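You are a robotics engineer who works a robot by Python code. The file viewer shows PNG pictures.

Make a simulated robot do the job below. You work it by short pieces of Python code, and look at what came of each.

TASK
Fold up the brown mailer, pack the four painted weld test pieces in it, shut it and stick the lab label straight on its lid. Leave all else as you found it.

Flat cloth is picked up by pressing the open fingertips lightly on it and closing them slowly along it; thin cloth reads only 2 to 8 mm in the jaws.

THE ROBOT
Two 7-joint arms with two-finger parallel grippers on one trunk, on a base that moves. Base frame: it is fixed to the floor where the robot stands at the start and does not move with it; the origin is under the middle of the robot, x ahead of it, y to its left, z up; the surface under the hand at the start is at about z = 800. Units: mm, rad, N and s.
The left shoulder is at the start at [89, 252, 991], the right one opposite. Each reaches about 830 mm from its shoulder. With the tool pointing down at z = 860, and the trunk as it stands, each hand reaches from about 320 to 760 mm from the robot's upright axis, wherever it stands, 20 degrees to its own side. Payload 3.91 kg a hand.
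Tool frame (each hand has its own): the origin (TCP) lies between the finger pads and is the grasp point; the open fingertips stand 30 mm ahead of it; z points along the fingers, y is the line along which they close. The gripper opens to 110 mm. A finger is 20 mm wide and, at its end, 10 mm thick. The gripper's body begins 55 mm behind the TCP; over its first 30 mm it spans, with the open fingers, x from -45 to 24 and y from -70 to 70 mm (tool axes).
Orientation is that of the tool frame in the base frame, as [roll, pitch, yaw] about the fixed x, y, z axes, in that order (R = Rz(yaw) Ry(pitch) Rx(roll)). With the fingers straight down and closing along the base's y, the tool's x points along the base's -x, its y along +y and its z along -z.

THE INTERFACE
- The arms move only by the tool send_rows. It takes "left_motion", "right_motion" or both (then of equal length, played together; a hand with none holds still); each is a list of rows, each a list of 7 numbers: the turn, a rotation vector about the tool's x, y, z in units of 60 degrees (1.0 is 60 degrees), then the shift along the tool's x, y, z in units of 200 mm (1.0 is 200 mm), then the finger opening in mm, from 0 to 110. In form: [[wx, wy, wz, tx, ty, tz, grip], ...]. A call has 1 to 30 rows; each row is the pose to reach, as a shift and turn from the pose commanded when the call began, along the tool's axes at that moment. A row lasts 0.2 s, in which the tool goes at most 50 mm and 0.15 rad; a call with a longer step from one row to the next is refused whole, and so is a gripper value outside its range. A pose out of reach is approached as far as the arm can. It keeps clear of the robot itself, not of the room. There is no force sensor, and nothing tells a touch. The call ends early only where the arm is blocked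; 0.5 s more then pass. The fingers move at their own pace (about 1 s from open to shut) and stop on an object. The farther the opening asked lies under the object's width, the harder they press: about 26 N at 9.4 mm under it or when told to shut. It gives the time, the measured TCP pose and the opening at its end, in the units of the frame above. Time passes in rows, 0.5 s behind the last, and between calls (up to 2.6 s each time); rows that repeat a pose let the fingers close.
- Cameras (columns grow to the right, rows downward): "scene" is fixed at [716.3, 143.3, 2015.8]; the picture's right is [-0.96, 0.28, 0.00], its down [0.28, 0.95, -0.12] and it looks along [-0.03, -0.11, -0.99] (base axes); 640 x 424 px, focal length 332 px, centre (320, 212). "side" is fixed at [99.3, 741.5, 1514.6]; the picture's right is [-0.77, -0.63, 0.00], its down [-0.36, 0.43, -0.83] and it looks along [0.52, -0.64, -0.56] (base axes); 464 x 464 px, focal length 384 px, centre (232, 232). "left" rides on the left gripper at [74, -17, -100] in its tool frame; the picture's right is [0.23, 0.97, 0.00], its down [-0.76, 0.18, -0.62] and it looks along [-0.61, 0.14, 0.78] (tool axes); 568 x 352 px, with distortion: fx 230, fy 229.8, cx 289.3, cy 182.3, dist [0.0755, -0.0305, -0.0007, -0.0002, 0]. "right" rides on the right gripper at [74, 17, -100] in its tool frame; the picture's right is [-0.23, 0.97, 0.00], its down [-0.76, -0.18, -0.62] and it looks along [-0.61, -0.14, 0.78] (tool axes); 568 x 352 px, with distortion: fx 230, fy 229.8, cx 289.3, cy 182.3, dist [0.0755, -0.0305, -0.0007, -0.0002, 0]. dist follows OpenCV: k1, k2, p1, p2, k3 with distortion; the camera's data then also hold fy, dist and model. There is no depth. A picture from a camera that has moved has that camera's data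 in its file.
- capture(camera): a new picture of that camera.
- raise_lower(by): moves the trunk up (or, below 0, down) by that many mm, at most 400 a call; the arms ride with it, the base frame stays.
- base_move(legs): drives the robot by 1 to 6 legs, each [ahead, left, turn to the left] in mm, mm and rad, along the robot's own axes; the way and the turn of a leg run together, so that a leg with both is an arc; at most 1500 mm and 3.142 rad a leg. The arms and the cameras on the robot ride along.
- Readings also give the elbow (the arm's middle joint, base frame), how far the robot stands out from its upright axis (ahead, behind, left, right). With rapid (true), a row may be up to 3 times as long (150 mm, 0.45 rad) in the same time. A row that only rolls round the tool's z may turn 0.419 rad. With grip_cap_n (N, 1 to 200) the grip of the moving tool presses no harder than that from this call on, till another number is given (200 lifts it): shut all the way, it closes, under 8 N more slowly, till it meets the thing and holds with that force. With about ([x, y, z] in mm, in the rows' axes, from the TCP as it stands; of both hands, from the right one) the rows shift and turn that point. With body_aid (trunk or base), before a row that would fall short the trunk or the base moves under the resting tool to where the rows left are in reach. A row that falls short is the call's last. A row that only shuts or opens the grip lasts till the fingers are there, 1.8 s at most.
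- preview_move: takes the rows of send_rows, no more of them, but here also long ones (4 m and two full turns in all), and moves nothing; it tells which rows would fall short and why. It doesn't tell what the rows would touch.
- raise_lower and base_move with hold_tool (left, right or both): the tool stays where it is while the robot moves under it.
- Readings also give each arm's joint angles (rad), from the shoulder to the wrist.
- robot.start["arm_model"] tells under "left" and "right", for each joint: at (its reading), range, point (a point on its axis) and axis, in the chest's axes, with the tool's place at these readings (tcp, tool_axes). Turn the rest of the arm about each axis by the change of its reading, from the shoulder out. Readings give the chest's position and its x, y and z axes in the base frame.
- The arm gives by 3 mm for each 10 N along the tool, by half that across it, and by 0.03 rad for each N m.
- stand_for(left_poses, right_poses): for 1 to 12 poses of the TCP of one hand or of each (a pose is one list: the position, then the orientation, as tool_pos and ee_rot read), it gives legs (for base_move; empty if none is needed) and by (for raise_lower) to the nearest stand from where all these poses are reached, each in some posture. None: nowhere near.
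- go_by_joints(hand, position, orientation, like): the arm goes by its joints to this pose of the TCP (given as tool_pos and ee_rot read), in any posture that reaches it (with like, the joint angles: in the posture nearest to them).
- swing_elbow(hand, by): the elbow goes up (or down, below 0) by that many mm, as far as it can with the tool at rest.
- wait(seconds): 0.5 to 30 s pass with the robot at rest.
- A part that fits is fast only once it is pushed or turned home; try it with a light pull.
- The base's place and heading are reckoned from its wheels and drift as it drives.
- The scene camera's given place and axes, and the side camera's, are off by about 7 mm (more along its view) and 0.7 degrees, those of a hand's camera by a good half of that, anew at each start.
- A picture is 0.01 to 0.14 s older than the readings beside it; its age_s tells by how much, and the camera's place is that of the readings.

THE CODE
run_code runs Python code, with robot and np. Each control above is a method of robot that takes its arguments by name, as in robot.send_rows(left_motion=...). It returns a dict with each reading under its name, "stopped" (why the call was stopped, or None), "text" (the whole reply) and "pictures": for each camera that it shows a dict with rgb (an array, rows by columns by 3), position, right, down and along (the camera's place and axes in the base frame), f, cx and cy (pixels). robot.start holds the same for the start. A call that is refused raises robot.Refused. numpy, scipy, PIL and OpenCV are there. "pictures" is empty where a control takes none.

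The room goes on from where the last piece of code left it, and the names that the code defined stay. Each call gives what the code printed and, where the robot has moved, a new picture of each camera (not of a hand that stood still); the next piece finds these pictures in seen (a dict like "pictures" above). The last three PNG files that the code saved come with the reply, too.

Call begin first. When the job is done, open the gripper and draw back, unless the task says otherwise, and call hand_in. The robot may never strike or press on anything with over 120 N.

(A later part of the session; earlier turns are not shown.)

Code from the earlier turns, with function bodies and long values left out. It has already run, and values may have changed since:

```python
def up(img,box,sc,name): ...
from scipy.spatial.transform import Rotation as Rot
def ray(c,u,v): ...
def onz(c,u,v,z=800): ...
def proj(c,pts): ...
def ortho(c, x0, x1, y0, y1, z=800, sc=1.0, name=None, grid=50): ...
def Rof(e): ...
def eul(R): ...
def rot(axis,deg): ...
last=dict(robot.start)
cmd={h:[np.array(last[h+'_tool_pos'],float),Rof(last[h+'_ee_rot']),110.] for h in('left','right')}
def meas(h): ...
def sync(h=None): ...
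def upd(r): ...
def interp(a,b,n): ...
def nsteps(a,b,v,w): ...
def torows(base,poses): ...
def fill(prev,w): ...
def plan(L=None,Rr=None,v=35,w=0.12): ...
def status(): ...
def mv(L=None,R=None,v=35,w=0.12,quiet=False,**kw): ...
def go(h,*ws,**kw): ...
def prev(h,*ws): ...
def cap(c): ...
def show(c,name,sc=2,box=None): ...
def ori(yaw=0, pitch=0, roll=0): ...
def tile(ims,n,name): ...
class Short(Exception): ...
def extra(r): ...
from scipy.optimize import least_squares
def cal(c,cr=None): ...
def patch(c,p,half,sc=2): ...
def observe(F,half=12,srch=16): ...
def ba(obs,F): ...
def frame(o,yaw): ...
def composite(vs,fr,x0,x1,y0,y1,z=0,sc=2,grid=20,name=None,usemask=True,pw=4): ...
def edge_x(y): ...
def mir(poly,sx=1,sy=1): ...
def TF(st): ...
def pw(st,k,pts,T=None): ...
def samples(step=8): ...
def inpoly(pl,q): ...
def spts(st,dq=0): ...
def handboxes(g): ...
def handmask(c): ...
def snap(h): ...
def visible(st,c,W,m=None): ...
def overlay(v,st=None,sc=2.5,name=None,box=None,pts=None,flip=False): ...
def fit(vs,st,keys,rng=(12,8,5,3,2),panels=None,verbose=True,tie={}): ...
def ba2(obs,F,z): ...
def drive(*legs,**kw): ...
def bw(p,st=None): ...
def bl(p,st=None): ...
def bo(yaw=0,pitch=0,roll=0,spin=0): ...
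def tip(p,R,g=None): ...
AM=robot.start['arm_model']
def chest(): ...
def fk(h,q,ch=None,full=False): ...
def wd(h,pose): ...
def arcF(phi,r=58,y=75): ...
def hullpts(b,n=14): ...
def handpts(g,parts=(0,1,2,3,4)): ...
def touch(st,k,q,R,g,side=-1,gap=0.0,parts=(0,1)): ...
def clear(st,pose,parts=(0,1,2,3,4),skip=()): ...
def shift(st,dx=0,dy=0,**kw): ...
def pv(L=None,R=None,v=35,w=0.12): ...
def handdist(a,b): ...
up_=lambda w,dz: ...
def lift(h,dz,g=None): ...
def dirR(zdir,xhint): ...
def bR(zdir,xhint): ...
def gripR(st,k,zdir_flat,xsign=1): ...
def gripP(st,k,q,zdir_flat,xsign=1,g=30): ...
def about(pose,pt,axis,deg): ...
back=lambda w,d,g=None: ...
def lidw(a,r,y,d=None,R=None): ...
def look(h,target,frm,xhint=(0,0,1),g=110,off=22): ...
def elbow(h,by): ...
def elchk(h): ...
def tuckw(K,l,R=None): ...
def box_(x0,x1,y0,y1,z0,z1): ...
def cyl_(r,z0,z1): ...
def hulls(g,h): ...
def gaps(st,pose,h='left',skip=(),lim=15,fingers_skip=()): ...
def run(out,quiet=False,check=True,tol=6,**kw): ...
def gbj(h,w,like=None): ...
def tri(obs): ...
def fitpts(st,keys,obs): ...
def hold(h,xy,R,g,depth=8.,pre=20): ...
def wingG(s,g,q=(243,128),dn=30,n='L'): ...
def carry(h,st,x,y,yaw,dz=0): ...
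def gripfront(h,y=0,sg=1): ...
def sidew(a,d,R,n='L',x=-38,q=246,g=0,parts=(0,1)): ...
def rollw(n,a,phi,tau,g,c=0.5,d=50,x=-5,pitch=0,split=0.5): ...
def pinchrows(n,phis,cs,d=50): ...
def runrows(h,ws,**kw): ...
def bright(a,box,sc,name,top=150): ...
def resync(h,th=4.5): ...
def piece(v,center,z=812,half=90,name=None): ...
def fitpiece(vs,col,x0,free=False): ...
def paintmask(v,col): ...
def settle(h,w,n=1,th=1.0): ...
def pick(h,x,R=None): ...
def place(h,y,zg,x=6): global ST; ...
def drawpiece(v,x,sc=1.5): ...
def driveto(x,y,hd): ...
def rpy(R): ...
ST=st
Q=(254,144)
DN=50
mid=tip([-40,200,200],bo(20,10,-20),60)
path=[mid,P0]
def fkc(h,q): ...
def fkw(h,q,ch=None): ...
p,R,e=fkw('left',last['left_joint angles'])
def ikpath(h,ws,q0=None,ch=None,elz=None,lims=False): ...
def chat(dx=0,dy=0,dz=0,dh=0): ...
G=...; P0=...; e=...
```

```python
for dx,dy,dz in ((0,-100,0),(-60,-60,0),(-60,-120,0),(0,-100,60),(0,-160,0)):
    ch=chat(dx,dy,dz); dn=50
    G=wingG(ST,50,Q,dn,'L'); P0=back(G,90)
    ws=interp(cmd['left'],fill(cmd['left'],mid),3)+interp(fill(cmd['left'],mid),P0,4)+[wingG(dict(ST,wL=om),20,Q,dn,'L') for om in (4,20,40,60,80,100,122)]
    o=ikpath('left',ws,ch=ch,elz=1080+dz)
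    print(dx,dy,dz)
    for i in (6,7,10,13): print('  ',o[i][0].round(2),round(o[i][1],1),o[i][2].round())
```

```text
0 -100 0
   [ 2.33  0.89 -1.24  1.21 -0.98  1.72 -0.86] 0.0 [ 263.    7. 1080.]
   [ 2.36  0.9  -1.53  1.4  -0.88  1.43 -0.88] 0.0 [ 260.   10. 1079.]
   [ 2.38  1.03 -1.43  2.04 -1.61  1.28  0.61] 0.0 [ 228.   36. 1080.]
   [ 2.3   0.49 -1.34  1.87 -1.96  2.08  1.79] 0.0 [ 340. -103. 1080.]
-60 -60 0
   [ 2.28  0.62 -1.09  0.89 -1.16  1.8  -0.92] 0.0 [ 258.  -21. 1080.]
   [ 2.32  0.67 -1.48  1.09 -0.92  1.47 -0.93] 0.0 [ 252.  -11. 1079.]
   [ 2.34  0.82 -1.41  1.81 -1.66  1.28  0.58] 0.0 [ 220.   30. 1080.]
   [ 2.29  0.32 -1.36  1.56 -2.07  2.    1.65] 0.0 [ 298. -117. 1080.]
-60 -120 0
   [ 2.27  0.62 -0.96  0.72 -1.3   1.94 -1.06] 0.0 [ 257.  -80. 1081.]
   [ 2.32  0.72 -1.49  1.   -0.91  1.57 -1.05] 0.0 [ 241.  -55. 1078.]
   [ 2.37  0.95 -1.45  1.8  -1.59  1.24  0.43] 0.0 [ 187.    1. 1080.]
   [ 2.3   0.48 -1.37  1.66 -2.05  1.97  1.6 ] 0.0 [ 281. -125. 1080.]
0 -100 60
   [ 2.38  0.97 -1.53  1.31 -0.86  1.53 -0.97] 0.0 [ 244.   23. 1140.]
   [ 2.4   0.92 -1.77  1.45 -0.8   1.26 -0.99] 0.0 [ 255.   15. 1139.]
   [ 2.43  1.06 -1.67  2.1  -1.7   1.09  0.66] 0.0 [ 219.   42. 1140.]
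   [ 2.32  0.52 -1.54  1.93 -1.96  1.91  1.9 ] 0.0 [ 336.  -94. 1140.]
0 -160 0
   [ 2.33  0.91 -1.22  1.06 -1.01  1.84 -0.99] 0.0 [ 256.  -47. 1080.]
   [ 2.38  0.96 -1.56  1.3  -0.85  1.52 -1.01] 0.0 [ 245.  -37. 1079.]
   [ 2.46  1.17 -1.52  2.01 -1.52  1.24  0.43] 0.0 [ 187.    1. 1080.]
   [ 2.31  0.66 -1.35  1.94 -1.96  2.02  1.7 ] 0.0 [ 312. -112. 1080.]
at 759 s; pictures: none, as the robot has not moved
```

```python
go('left',tip([-70,150,160],bo(10,5,-10),60),quiet=True)
upd(robot.raise_lower(by=100)); sync('left'); sync('right'); cmd['left'][2]=60; cmd['right'][2]=110
driveto(-90,-430,0); status(); print(last['chest position'],last['chest axes'],last['trunk travel left (down, up)'])
G=wingG(ST,50,Q,DN,'L'); P0=back(G,90); mid=tip([-20,230,250],bo(45,5,-25),60)
for w_ in interp(cmd['left'],fill(cmd['left'],mid),8)+interp(fill(cmd['left'],mid),P0,8):
    g_=gaps(ST,w_,'left',lim=25)
    if g_: print(g_)
go('left',mid,P0,v=30)
a=snap('left'); st=fit([a],ST,['x','y','yaw','lid','wL','tuck'],rng=(14,10,6,4,3,2)); overlay(a,st,2.5,'a.png')
```

```text
base [-91.7, -425.7, 0.003] None []
 left: p=[ 328.8 -290.6 1090.5] err=[0. 0. 0.] rerr=[0. 0. 0.] gap=60.3 q=[2.026, 0.663, -1.065, 2.096, -1.433, 1.841, -1.473] el=[248.1, 11.2, 1145.2]
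 right: p=[ 225.4 -794.4 1110.4] err=[0. 0. 0.] rerr=[0. 0. 0.] gap=110.3 q=[2.101, 1.431, -0.972, 2.332, -1.173, 2.007, -1.731] el=[48.2, -1003.3, 1154.1]
[-42.7, -428.2, 1141.1] [[0.8902, 0.0044, -0.4556], [-0.0047, 1.0, 0.0005], [0.4556, 0.0017, 0.8902]] [-396.0, 118.0]
 left: p=[ 536.9 -173.3 1069.7] err=[ 1.051 -0.116 -0.074] rerr=[-0.2  0.2  0.3] gap=50.3 q=[1.925, 0.674, -1.028, 1.079, -1.234, 1.642, -0.923] el=[246.9, 14.0, 1115.1]
 right: p=[ 226.2 -795.4 1111.1] err=[ 0.8 -1.   0.7] rerr=[0. 0. 0.] gap=110.3 q=[2.119, 1.433, -0.991, 2.332, -1.173, 2.004, -1.733] el=[47.5, -1009.5, 1156.4]
fit n 202 med 0.24 {'x': (np.float64(462.0), np.float64(0.2)), 'y': (np.float64(-397.1), np.float64(0.2)), 'yaw': (np.float64(3.6), np.float64(0.1)), 'lid': (np.float64(-0.4), np.float64(0.2)), 'wL': (np.float64(2.2), np.float64(0.5)), 'tuck': (np.float64(-2.5), np.float64(3.8))}
at 767 s; pictures: scene, right, left, side, a.png
```

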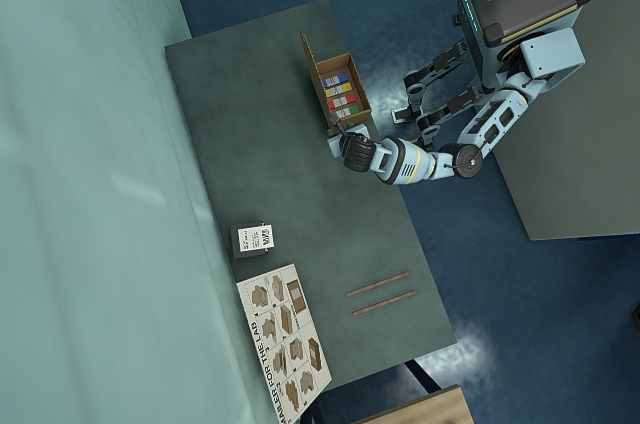

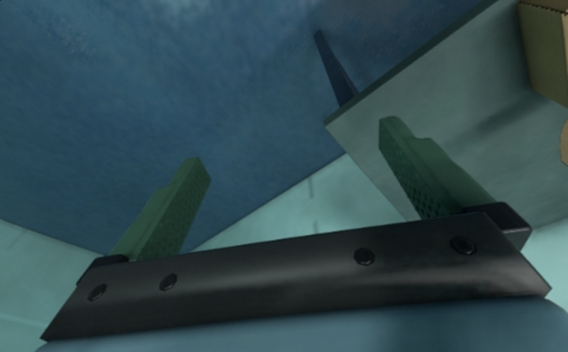

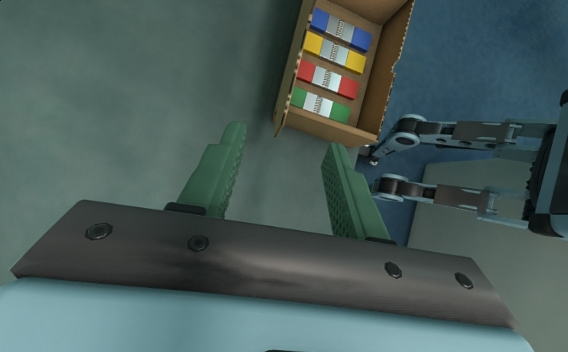

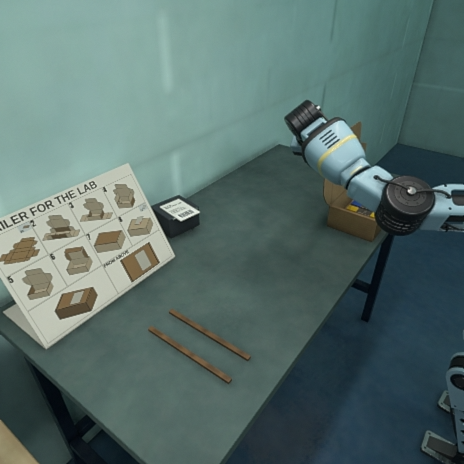

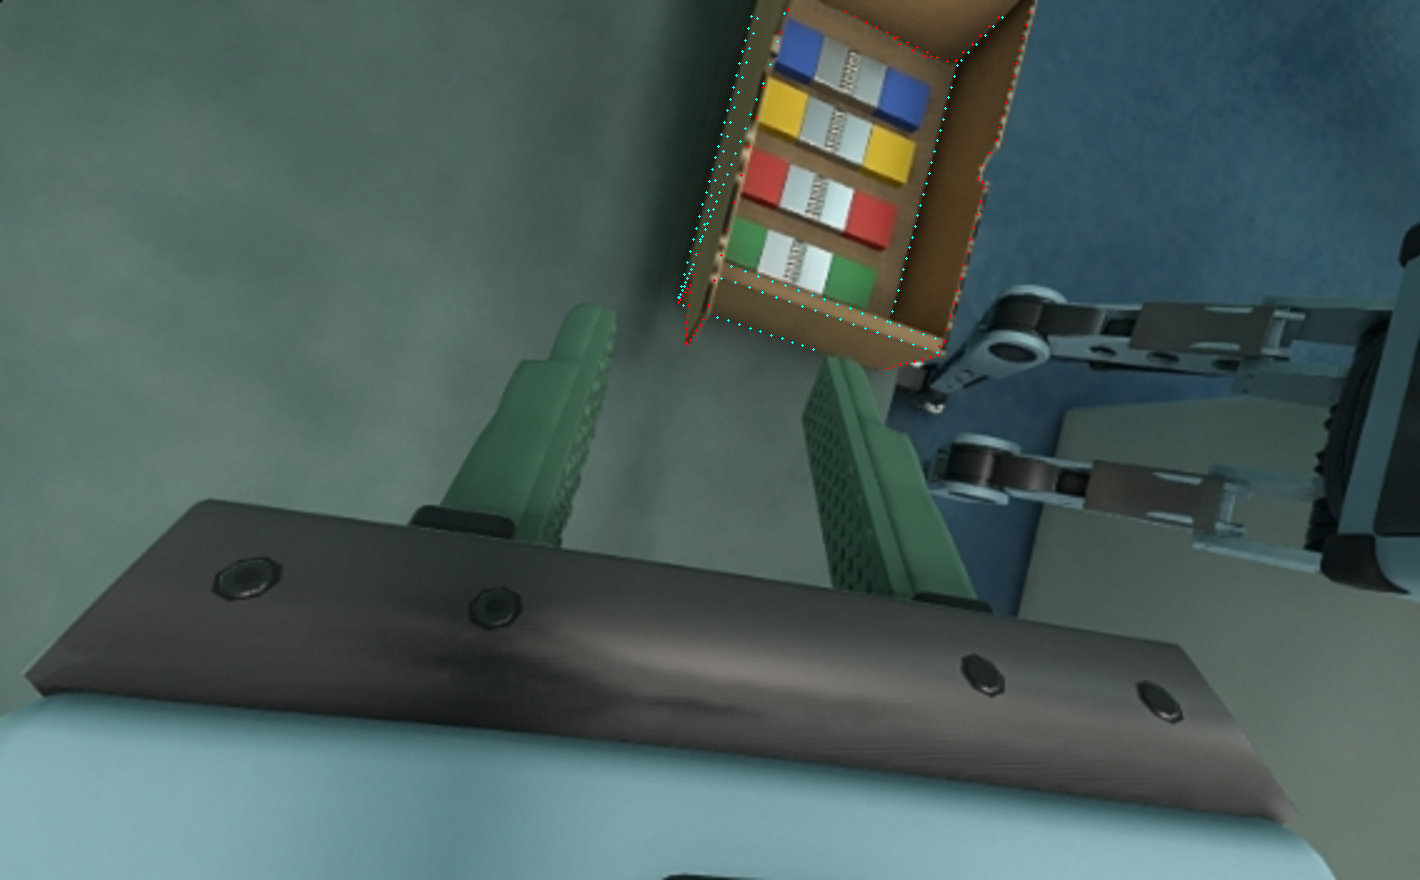

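```python
ST=dict(st,tuck=0)
G=wingG(ST,40,Q,DN,'L')
go('left',back(G,60),quiet=True); go('left',G,v=15,quiet=True)
print(meas('left')[0]-G[0])
pv(L=[wingG(dict(ST,wL=om),40,Q,DN,'L') for om in (30,60,90,120)])
go('left',(None,None,0),quiet=True); print(last['left_finger_gap'])
a0=snap('left')
go('left',*[wingG(dict(ST,wL=om),0,Q,DN,'L') for om in np.arange(8,61,4)],v=15,w=0.08)
a=snap('left'); st=fit([a],dict(ST,wL=60),['x','y','yaw','lid','wL'],rng=(8,6,4,3,2)); overlay(a,st,2.5,'a.png')
```

```text
[-2.131 -0.683 -0.788]
20 every row is in reach
2.3
 left: p=[ 492.9 -259.9 1002.7] err=[ 0.641  0.627 -0.937] rerr=[-0.   0.2 -0.1] gap=2.2 q=[1.82, 0.791, -1.208, 1.906, -2.004, 1.264, 0.632] el=[224.4, 41.5, 1084.3]
 right: p=[ 226.3 -795.1 1111.2] err=[ 0.9 -0.7  0.8] rerr=[0. 0. 0.] gap=110.3 q=[2.124, 1.429, -0.988, 2.328, -1.168, 2.009, -1.73] el=[47.0, -1005.8, 1154.4]
fit n 196 med 0.24 {'x': (np.float64(459.9), np.float64(0.2)), 'y': (np.float64(-396.7), np.float64(0.2)), 'yaw': (np.float64(3.2), np.float64(0.1)), 'lid': (np.float64(-1.6), np.float64(0.2)), 'wL': (np.float64(63.3), np.float64(0.8))}
at 773 s; pictures: scene, left, side, a.png
```

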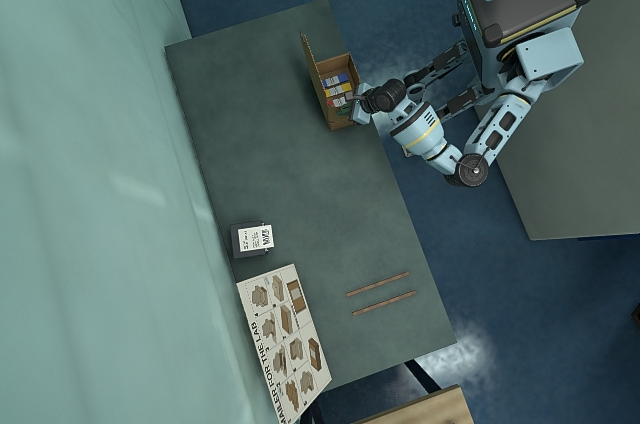

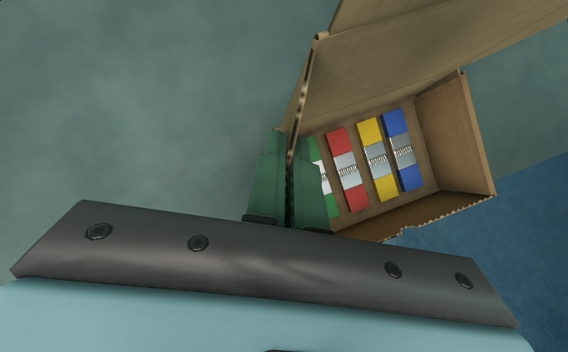

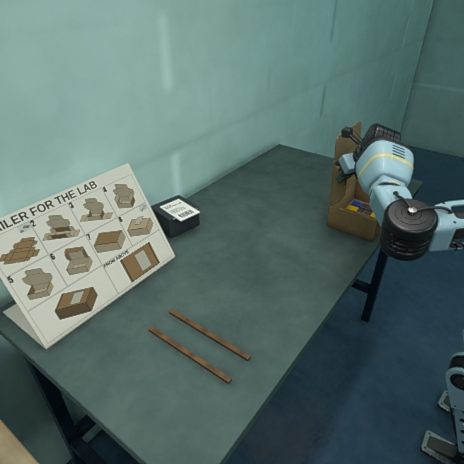

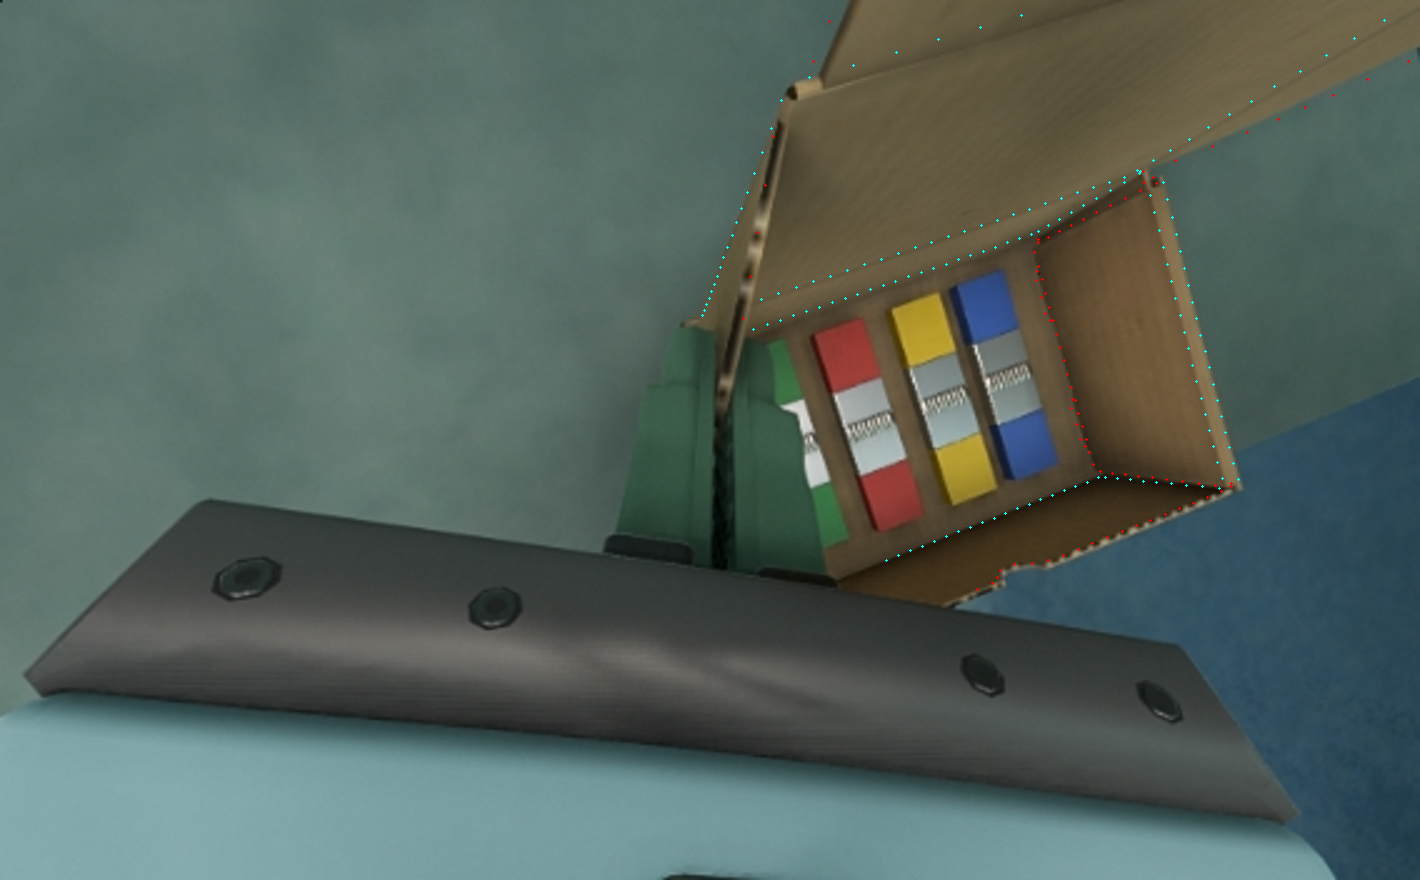

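```python
go('left',*[wingG(dict(ST,wL=om),0,Q,DN,'L') for om in np.arange(63,119.1,4)],v=15,w=0.08)
a=snap('left'); st=fit([a],dict(st,wL=119),['x','y','yaw','lid','wL'],rng=(8,6,4,3,2)); overlay(a,st,1.6,'a.png')
go('left',*[wingG(dict(ST,wL=om),0,Q,DN,'L') for om in np.arange(116,83.9,-4)],v=15,w=0.08,quiet=True)
for g in (6,10,15,22): go('left',(None,None,g),quiet=True)
go('left',back(cmd['left'],55),v=12,quiet=True)
b=snap('left'); st=fit([b],dict(st,wL=85),['x','y','yaw','lid','wL'],rng=(10,8,6,4,3,2)); overlay(b,st,2.5,'b.png')
```

```text
left: p=[ 493.5 -317.3 1003.8] err=[-1.855  0.051  0.134] rerr=[0.1 0.  0.3] gap=2.2 q=[1.997, 0.332, -1.445, 1.663, -2.238, 1.881, 1.747] el=[299.5, -91.5, 1119.3]
 right: p=[ 226.3 -795.3 1111. ] err=[ 0.9 -0.9  0.6] rerr=[0. 0. 0.] gap=110.3 q=[2.119, 1.433, -0.991, 2.332, -1.173, 2.004, -1.733] el=[47.2, -1009.5, 1153.5]
fit n 83 med 0.24 {'x': (np.float64(459.3), np.float64(0.3)), 'y': (np.float64(-397.0), np.float64(0.2)), 'yaw': (np.float64(4.2), np.float64(0.1)), 'lid': (np.float64(-2.0), np.float64(0.4)), 'wL': (np.float64(122.3), np.float64(1.2))}
fit n 230 med 0.24 {'x': (np.float64(458.8), np.float64(0.3)), 'y': (np.float64(-396.3), np.float64(0.2)), 'yaw': (np.float64(3.3), np.float64(0.1)), 'lid': (np.float64(-4.0), np.float64(0.5)), 'wL': (np.float64(80.5), np.float64(0.3))}
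at 782 s; pictures: scene, left, side, a.png, b.png
```

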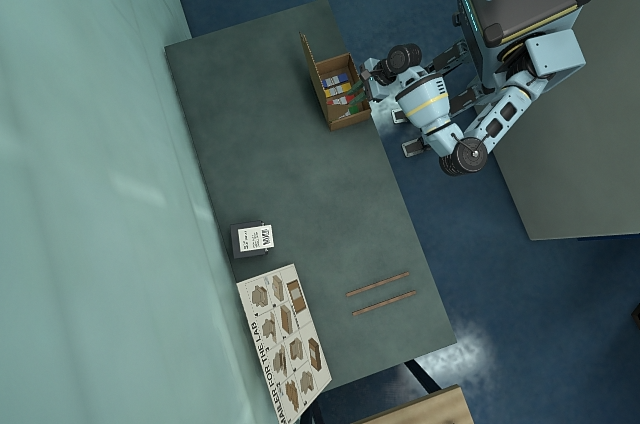

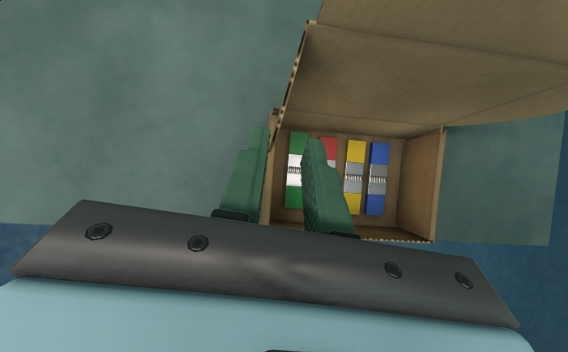

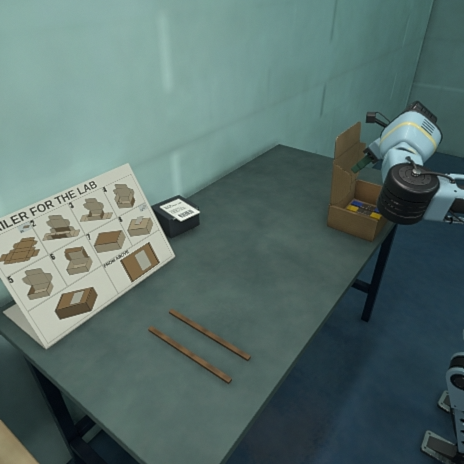

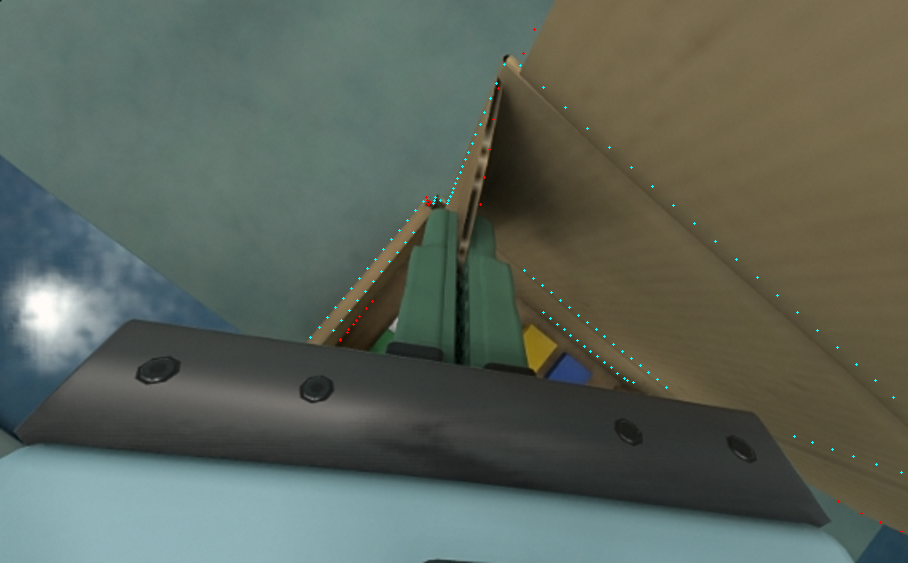

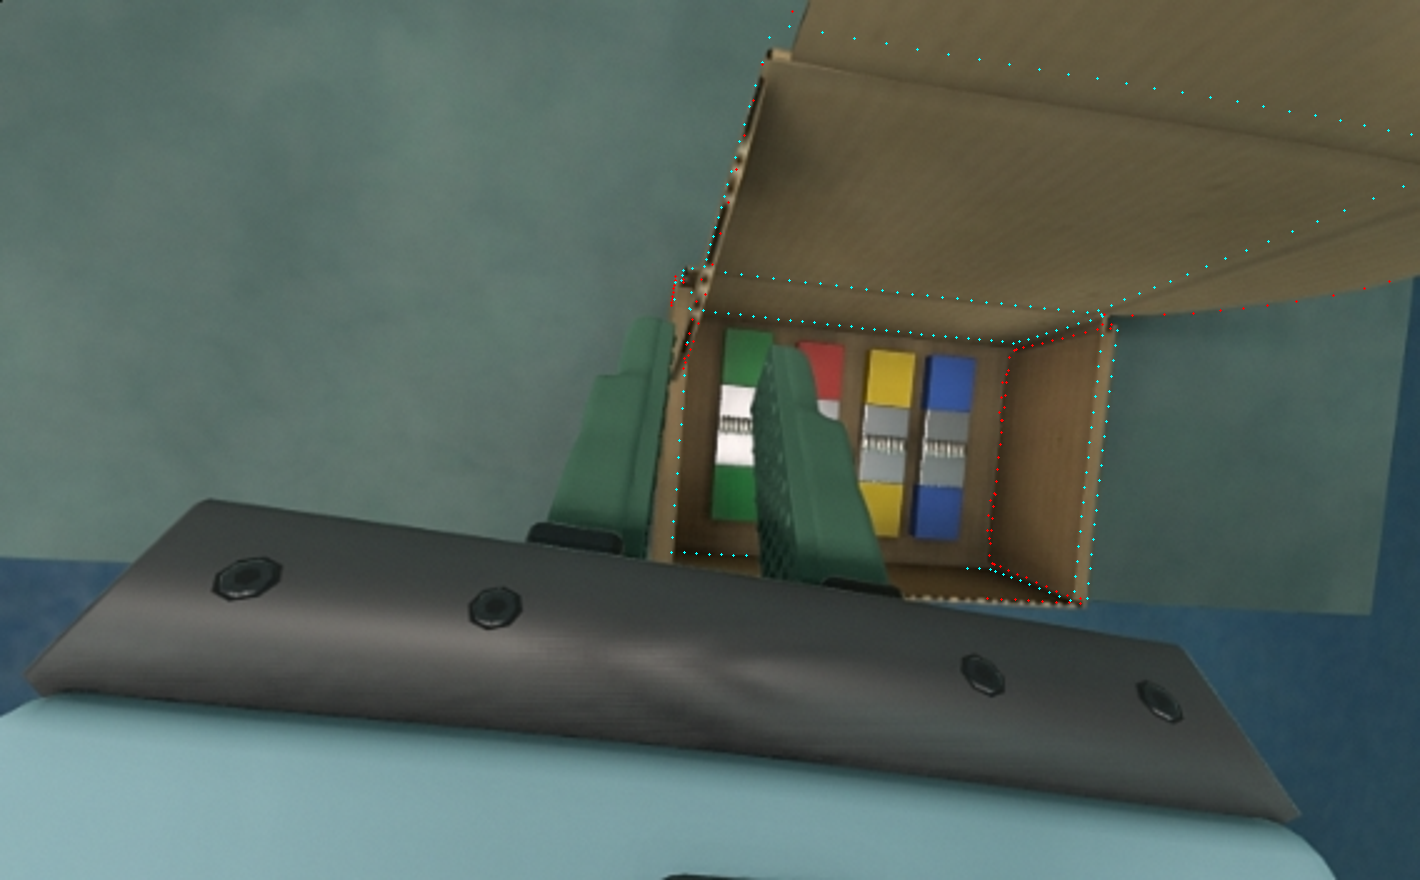

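```python
ST=st
go('left',back(cmd['left'],30)[:2]+(110,),v=20,quiet=True); v1=snap('left')
w=look('left',(75,40,190),(-170,170,250)); print(w[0],wd('left',w),gaps(ST,w,'left',lim=30)); pv(L=[w])
w2=look('right',(75,-20,190),(-150,-220,240)); print(w2[0],wd('right',w2),gaps(ST,w2,'right',lim=30),handdist(w,w2) if True else 0)
status()
```

```text
[ 373.324 -298.102  995.588] 286.911533542027 {}
10 left hand would fall short: row 6, 7, 8, 9, 10 (row 6: joint 5 at its end (1 is at the shoulder); short by 10.0 mm and 0.122 rad; another posture of the arm reaches the last pose; with body_aid the robot looks for a place from which the rows are in reach)
[ 390.16  -532.169  991.036] 335.37985703415285 {} 94.1
 left: p=[ 435.6 -281.7 1072.1] err=[-0.077 -0.42  -0.21 ] rerr=[-0.1 -0.  -0.1] gap=110.2 q=[2.105, 0.695, -1.34, 2.089, -2.018, 1.616, 1.292] el=[247.7, 16.4, 1154.0]
 right: p=[ 226.1 -795.5 1111.1] err=[ 0.7 -1.1  0.7] rerr=[0. 0. 0.] gap=110.3 q=[2.121, 1.433, -0.99, 2.33, -1.171, 2.005, -1.731] el=[47.7, -1006.4, 1153.7]
at 784 s; pictures: scene, left, side
```

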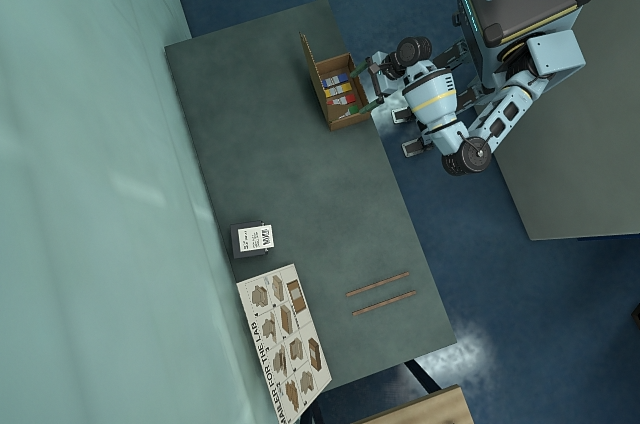

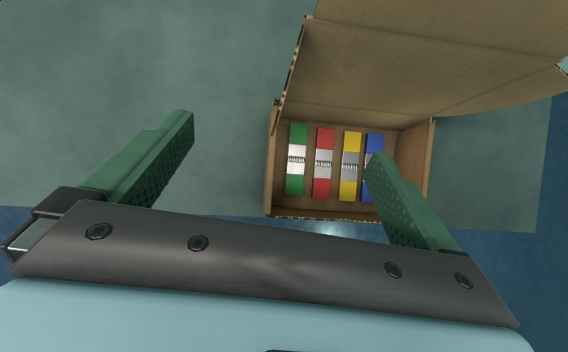

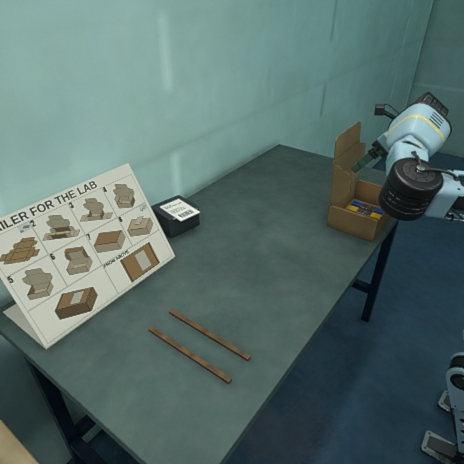

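```python
w=look('left',(60,60,170),(-60,330,270)); print(w[0],wd('left',w),gaps(ST,w,'left',lim=30))
for w_ in interp(cmd['left'],fill(cmd['left'],w),8):
    g_=gaps(ST,w_,'left',lim=25)
    if g_: print(g_)
go('left',w,v=30,quiet=True); v2=snap('left')
st=fit([v1,v2],ST,['x','y','yaw','K','lid','wL','wR','tuck'],rng=(10,8,6,4,3,2)); overlay(v1,st,2.5,'a.png'); overlay(v2,st,2.5,'b.png')
```

```text
[ 412.678 -170.58  1003.382] 415.474656927168 {}
fit n 574 med 0.24 {'x': (np.float64(459.4), np.float64(0.2)), 'y': (np.float64(-397.6), np.float64(0.1)), 'yaw': (np.float64(3.1), np.float64(0.1)), 'K': (np.float64(86.4), np.float64(0.3)), 'lid': (np.float64(-0.6), np.float64(0.5)), 'wL': (np.float64(77.7), np.float64(0.3)), 'wR': (np.float64(0.1), np.float64(0.5)), 'tuck': (np.float64(0.7), np.float64(1.1))}
at 787 s; pictures: scene, left, side, a.png, b.png
```

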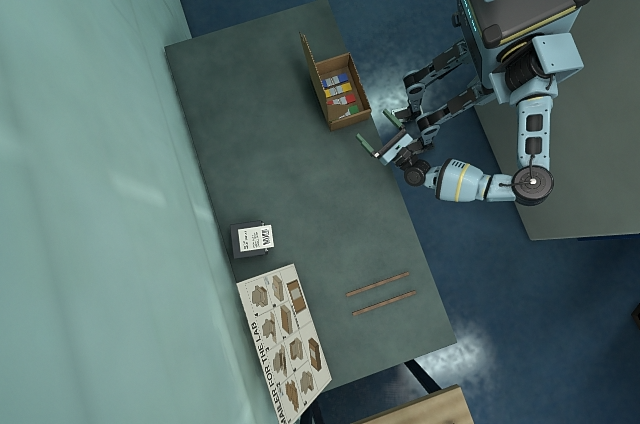

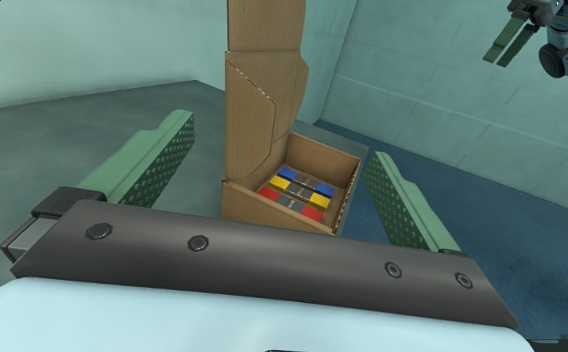

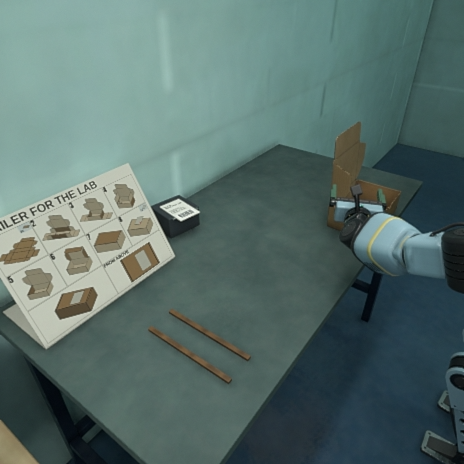

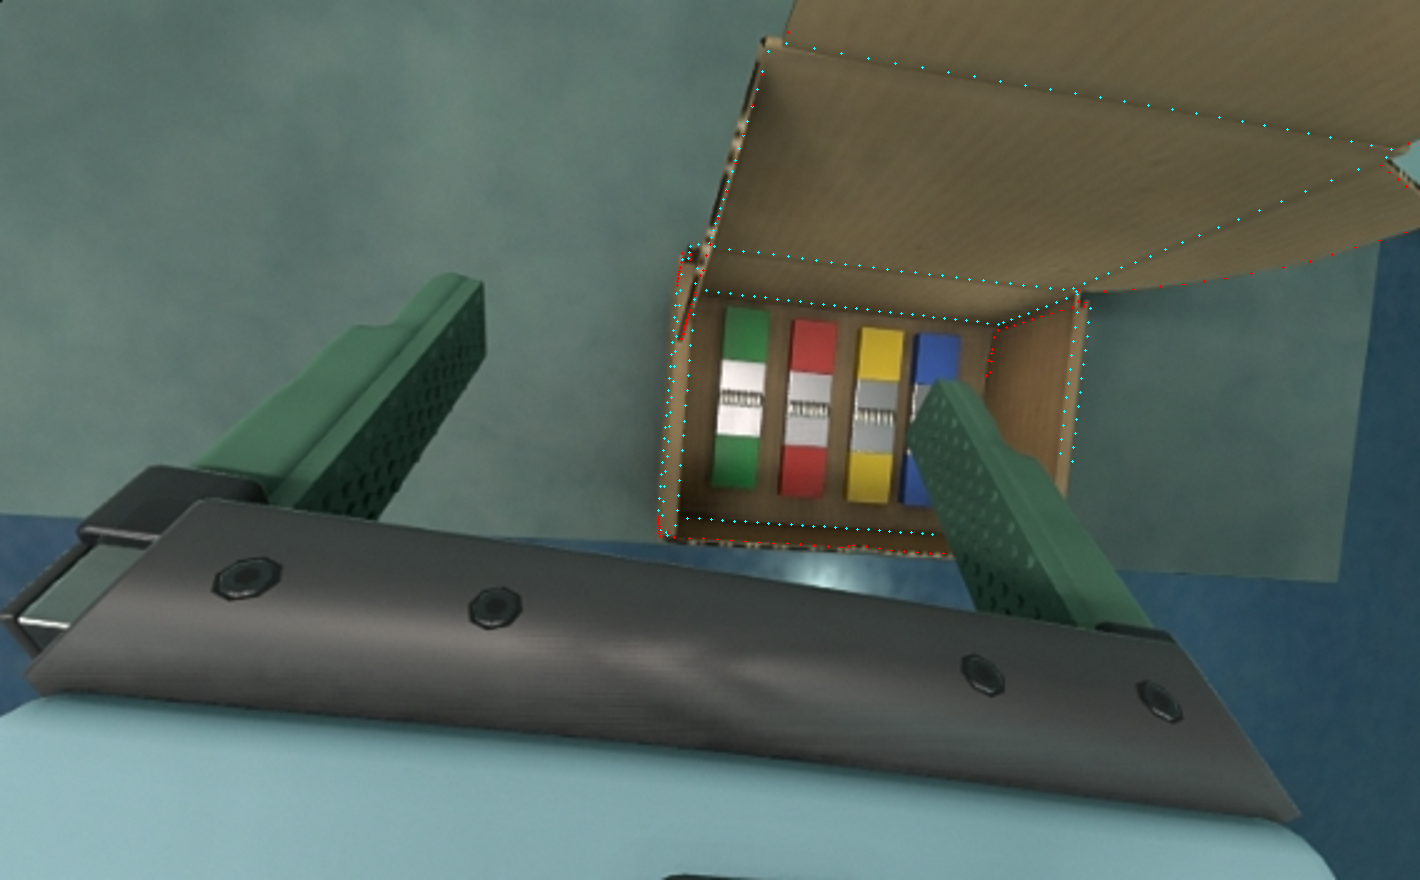

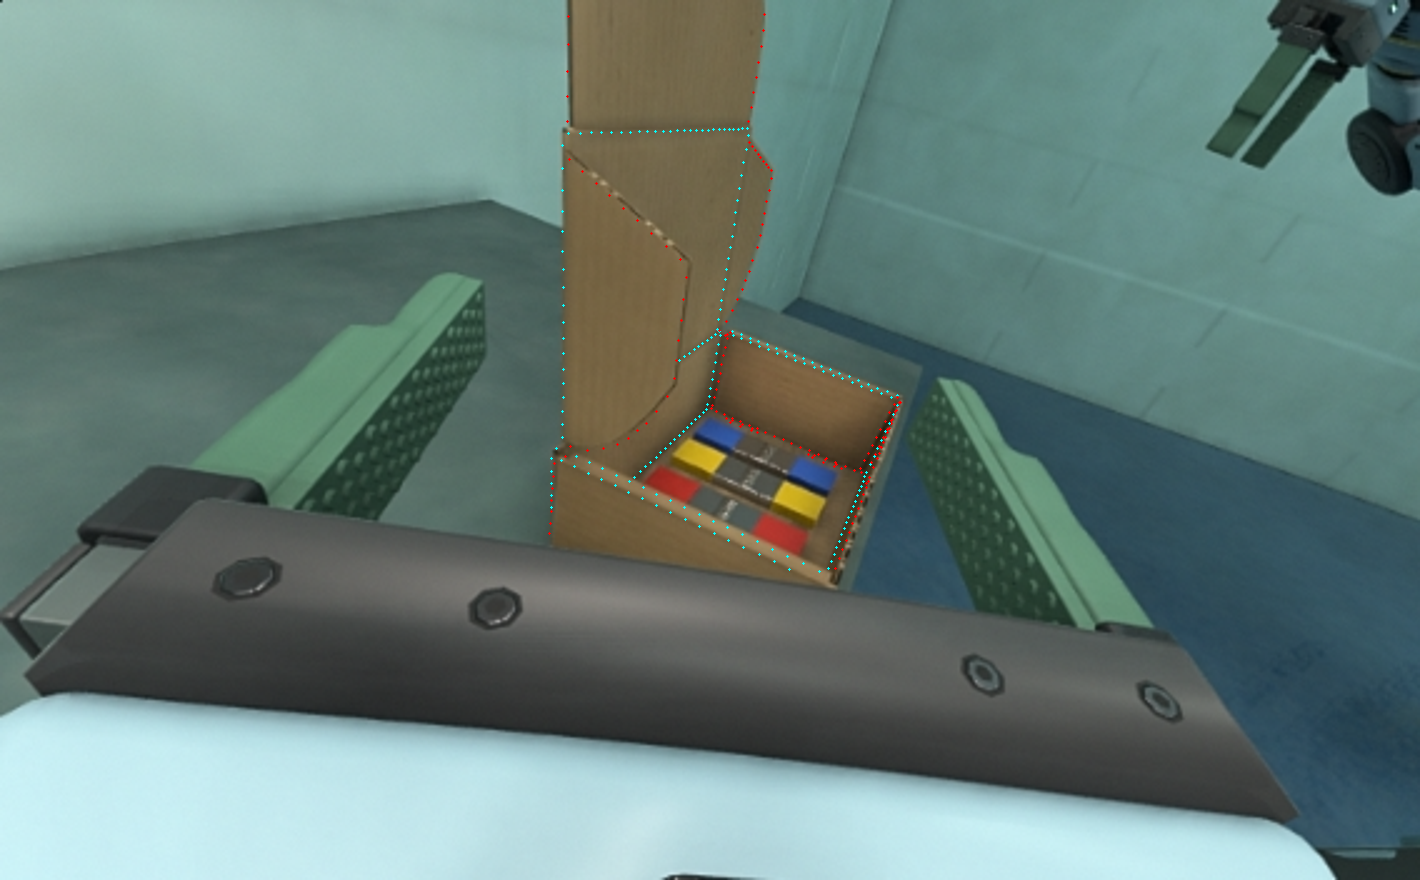

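```python
ST=st; Q=(256,149)
print([gaps(dict(ST,wL=om),wingG(dict(ST,wL=om),3,Q,DN,'L'),'left',fingers_skip=('wL',)) for om in (100,120,128)])
G=wingG(ST,36,Q,DN,'L'); P0=back(G,80)
for w_ in interp(cmd['left'],fill(cmd['left'],P0),8):
    g_=gaps(ST,w_,'left',lim=15)
    if g_: print(g_)
go('left',P0,v=25,quiet=True); go('left',back(G,40),v=15,quiet=True); go('left',G,v=12,quiet=True); print(meas('left')[0]-G[0])
pv(L=[wingG(dict(ST,wL=om),36,Q,DN,'L') for om in (90,100,110,120,127)]); status()
```

```text
[{}, {}, {'lid': 13.0, 'tuck': 11.4}]
[-0.366 -0.558 -0.84 ]
10 every row is in reach
 left: p=[ 482.6 -277.8 1006.1] err=[-0.366 -0.558 -0.84 ] rerr=[ 0.1  0.1 -0. ] gap=35.8 q=[2.281, 0.707, -1.777, 1.951, -2.0, 1.169, 1.21] el=[240.6, 16.3, 1190.7]
 right: p=[ 226.  -795.4 1111.2] err=[ 0.6 -1.   0.8] rerr=[ 0.1 -0.1  0. ] gap=110.3 q=[2.103, 1.431, -0.974, 2.332, -1.173, 2.007, -1.731] el=[48.1, -1009.2, 1151.9]
at 792 s; pictures: scene, left, side
```

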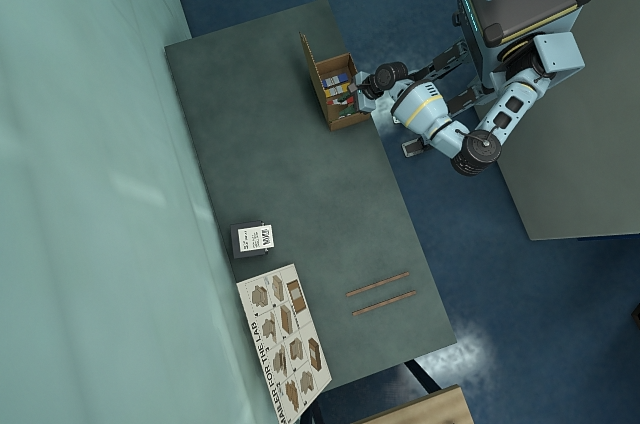

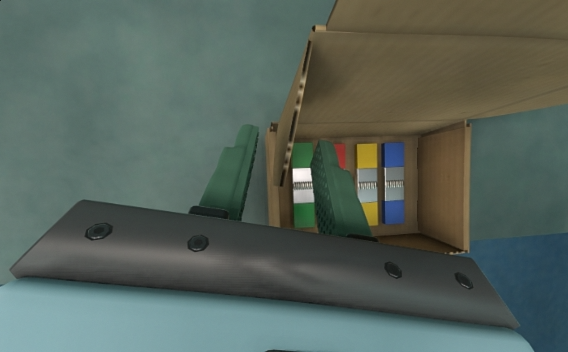

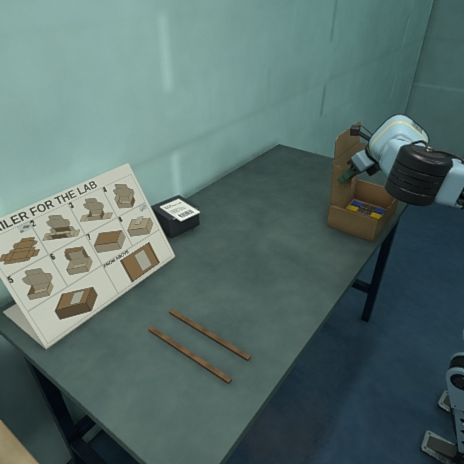

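```python
def wingfold(h,n,top,rest,Q,DN):
    global ST
    k='w'+n
    go(h,(None,None,0),quiet=True); print('gap',last[h+'_finger_gap'])
    go(h,*[wingG(dict(ST,**{k:om}),0,Q,DN,n) for om in np.linspace(ST[k]+3,top,int((top-ST[k])/4))],v=15,w=0.08,quiet=True)
    upd(robot.wait(seconds=0.5))
    a=snap(h); st=fit([a],dict(ST,**{k:top}),['x','y','yaw','lid',k],rng=(8,6,4,3,2)); overlay(a,st,1.6,'a.png'); status()
    go(h,*[wingG(dict(ST,**{k:om}),0,Q,DN,n) for om in np.linspace(top-3,rest,10)],v=15,w=0.08,quiet=True)
    for g in (6,10,15,24): go(h,(None,None,g),quiet=True)
    go(h,back(cmd[h],50),v=12,quiet=True); go(h,back(cmd[h],35)[:2]+(110,),v=20,quiet=True)
    b=snap(h); st=fit([b],dict(ST,**{k:rest}),['x','y','yaw','lid',k],rng=(10,8,6,4,3,2)); overlay(b,st,2.5,'b.png'); return st
st=wingfold('left','L',127,86,Q,DN)
```

```text
gap 2.3
fit n 93 med 0.22 {'x': (np.float64(458.4), np.float64(0.5)), 'y': (np.float64(-398.3), np.float64(0.2)), 'yaw': (np.float64(3.7), np.float64(0.1)), 'lid': (np.float64(-1.0), np.float64(0.3)), 'wL': (np.float64(125.8), np.float64(0.9))}
 left: p=[ 497.1 -327.  1005.5] err=[ 0.198  0.758 -0.631] rerr=[-0.4  0.5 -0.2] gap=2.2 q=[2.257, 0.244, -1.794, 1.557, -1.916, 1.693, 1.96] el=[293.5, -123.5, 1204.7]
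 right: p=[ 226.6 -795.3 1111.2] err=[ 1.2 -0.9  0.8] rerr=[ 0.1 -0.1  0. ] gap=110.3 q=[2.053, 1.435, -0.946, 2.337, -1.185, 1.998, -1.735] el=[45.2, -1006.6, 1156.9]
fit n 265 med 0.21 {'x': (np.float64(459.9), np.float64(0.2)), 'y': (np.float64(-396.8), np.float64(0.2)), 'yaw': (np.float64(3.1), np.float64(0.1)), 'lid': (np.float64(-0.2), np.float64(0.3)), 'wL': (np.float64(84.4), np.float64(0.3))}
at 805 s; pictures: scene, left, side, a.png, b.png
```

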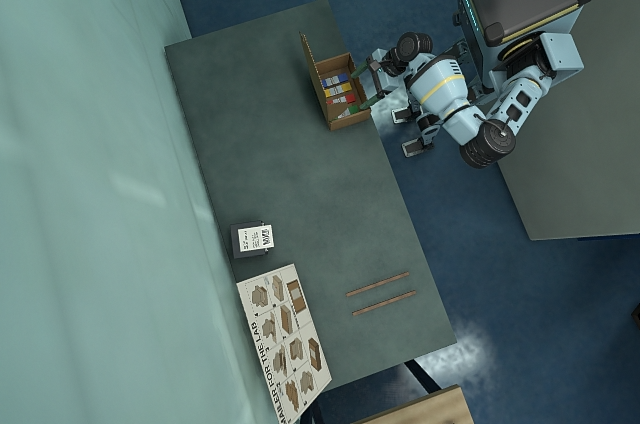

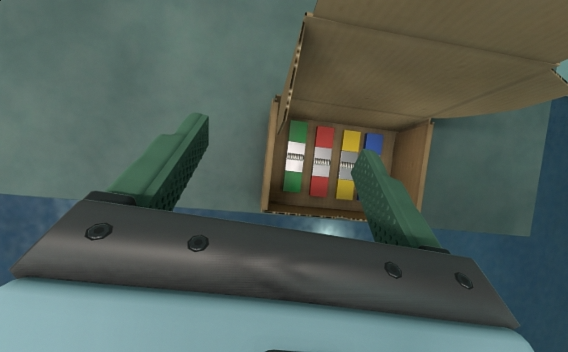

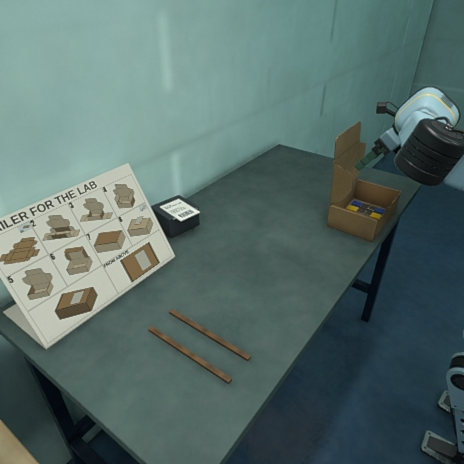

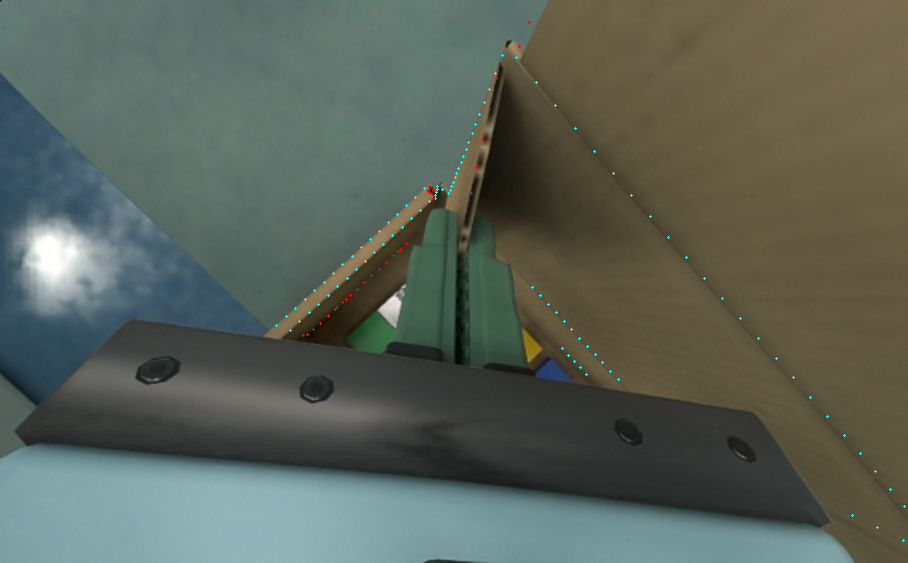

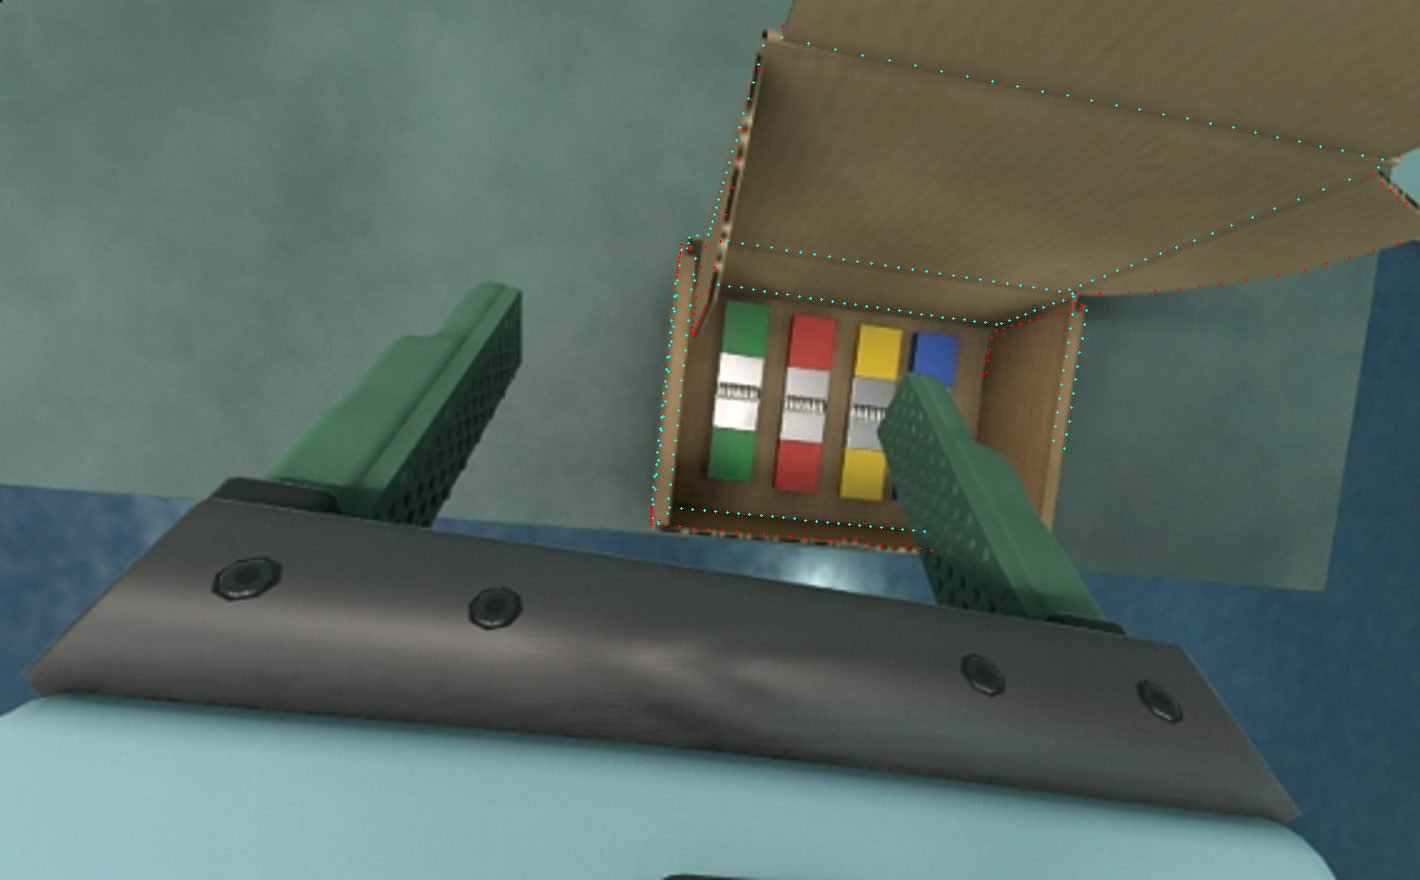

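```python
ST=st
wl=look('left',(60,0,170),(-150,330,300)); print(wl[0],wd('left',wl))
go('left',wl,v=30,quiet=True)
G=wingG(ST,50,Q,DN,'R'); P0=back(G,90); mid=tip([-20,-230,250],bo(-45,5,25),60); m0=tip([-100,-300,270],bo(-25,5,10),60)
for a_,b_ in ((fill(cmd['right'],m0),fill(cmd['right'],mid)),(fill(cmd['right'],mid),P0)):
  for w_ in interp(a_,b_,8):
    g_=gaps(ST,w_,'right',lim=25)
    if g_: print(g_)
resync('right'); go('right',m0,mid,v=30,quiet=True); go('right',P0,v=25)
a=snap('right'); b=snap('left'); st=fit([a,b],ST,['x','y','yaw','lid','wL','wR'],rng=(10,6,4,3,2)); overlay(a,st,2.5,'a.png'); overlay(b,st,2,'b.png')
```

```text
[ 339.134 -170.346 1033.954] 321.49095764859504
 left: p=[ 341.2 -172.  1033.4] err=[ 2.066 -1.654 -0.554] rerr=[-0.1 -0.  -0.1] gap=109.6 q=[0.058, 1.405, 0.084, 2.279, -2.81, -0.337, 0.894] el=[-22.3, 152.2, 1076.2]
 right: p=[ 567.9 -619.4 1070.4] err=[ 0.868 -1.924 -0.961] rerr=[ 0.1  0.1 -0.1] gap=49.5 q=[2.007, 0.429, -1.101, 0.754, -1.23, 1.703, -1.178] el=[289.1, -794.5, 1138.6]
fit n 520 med 0.23 {'x': (np.float64(460.1), np.float64(0.2)), 'y': (np.float64(-398.2), np.float64(0.2)), 'yaw': (np.float64(3.0), np.float64(0.1)), 'lid': (np.float64(-1.2), np.float64(0.1)), 'wL': (np.float64(83.5), np.float64(0.6)), 'wR': (np.float64(-1.0), np.float64(0.4))}
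at 815 s; pictures: scene, right, left, side, a.png, b.png
```

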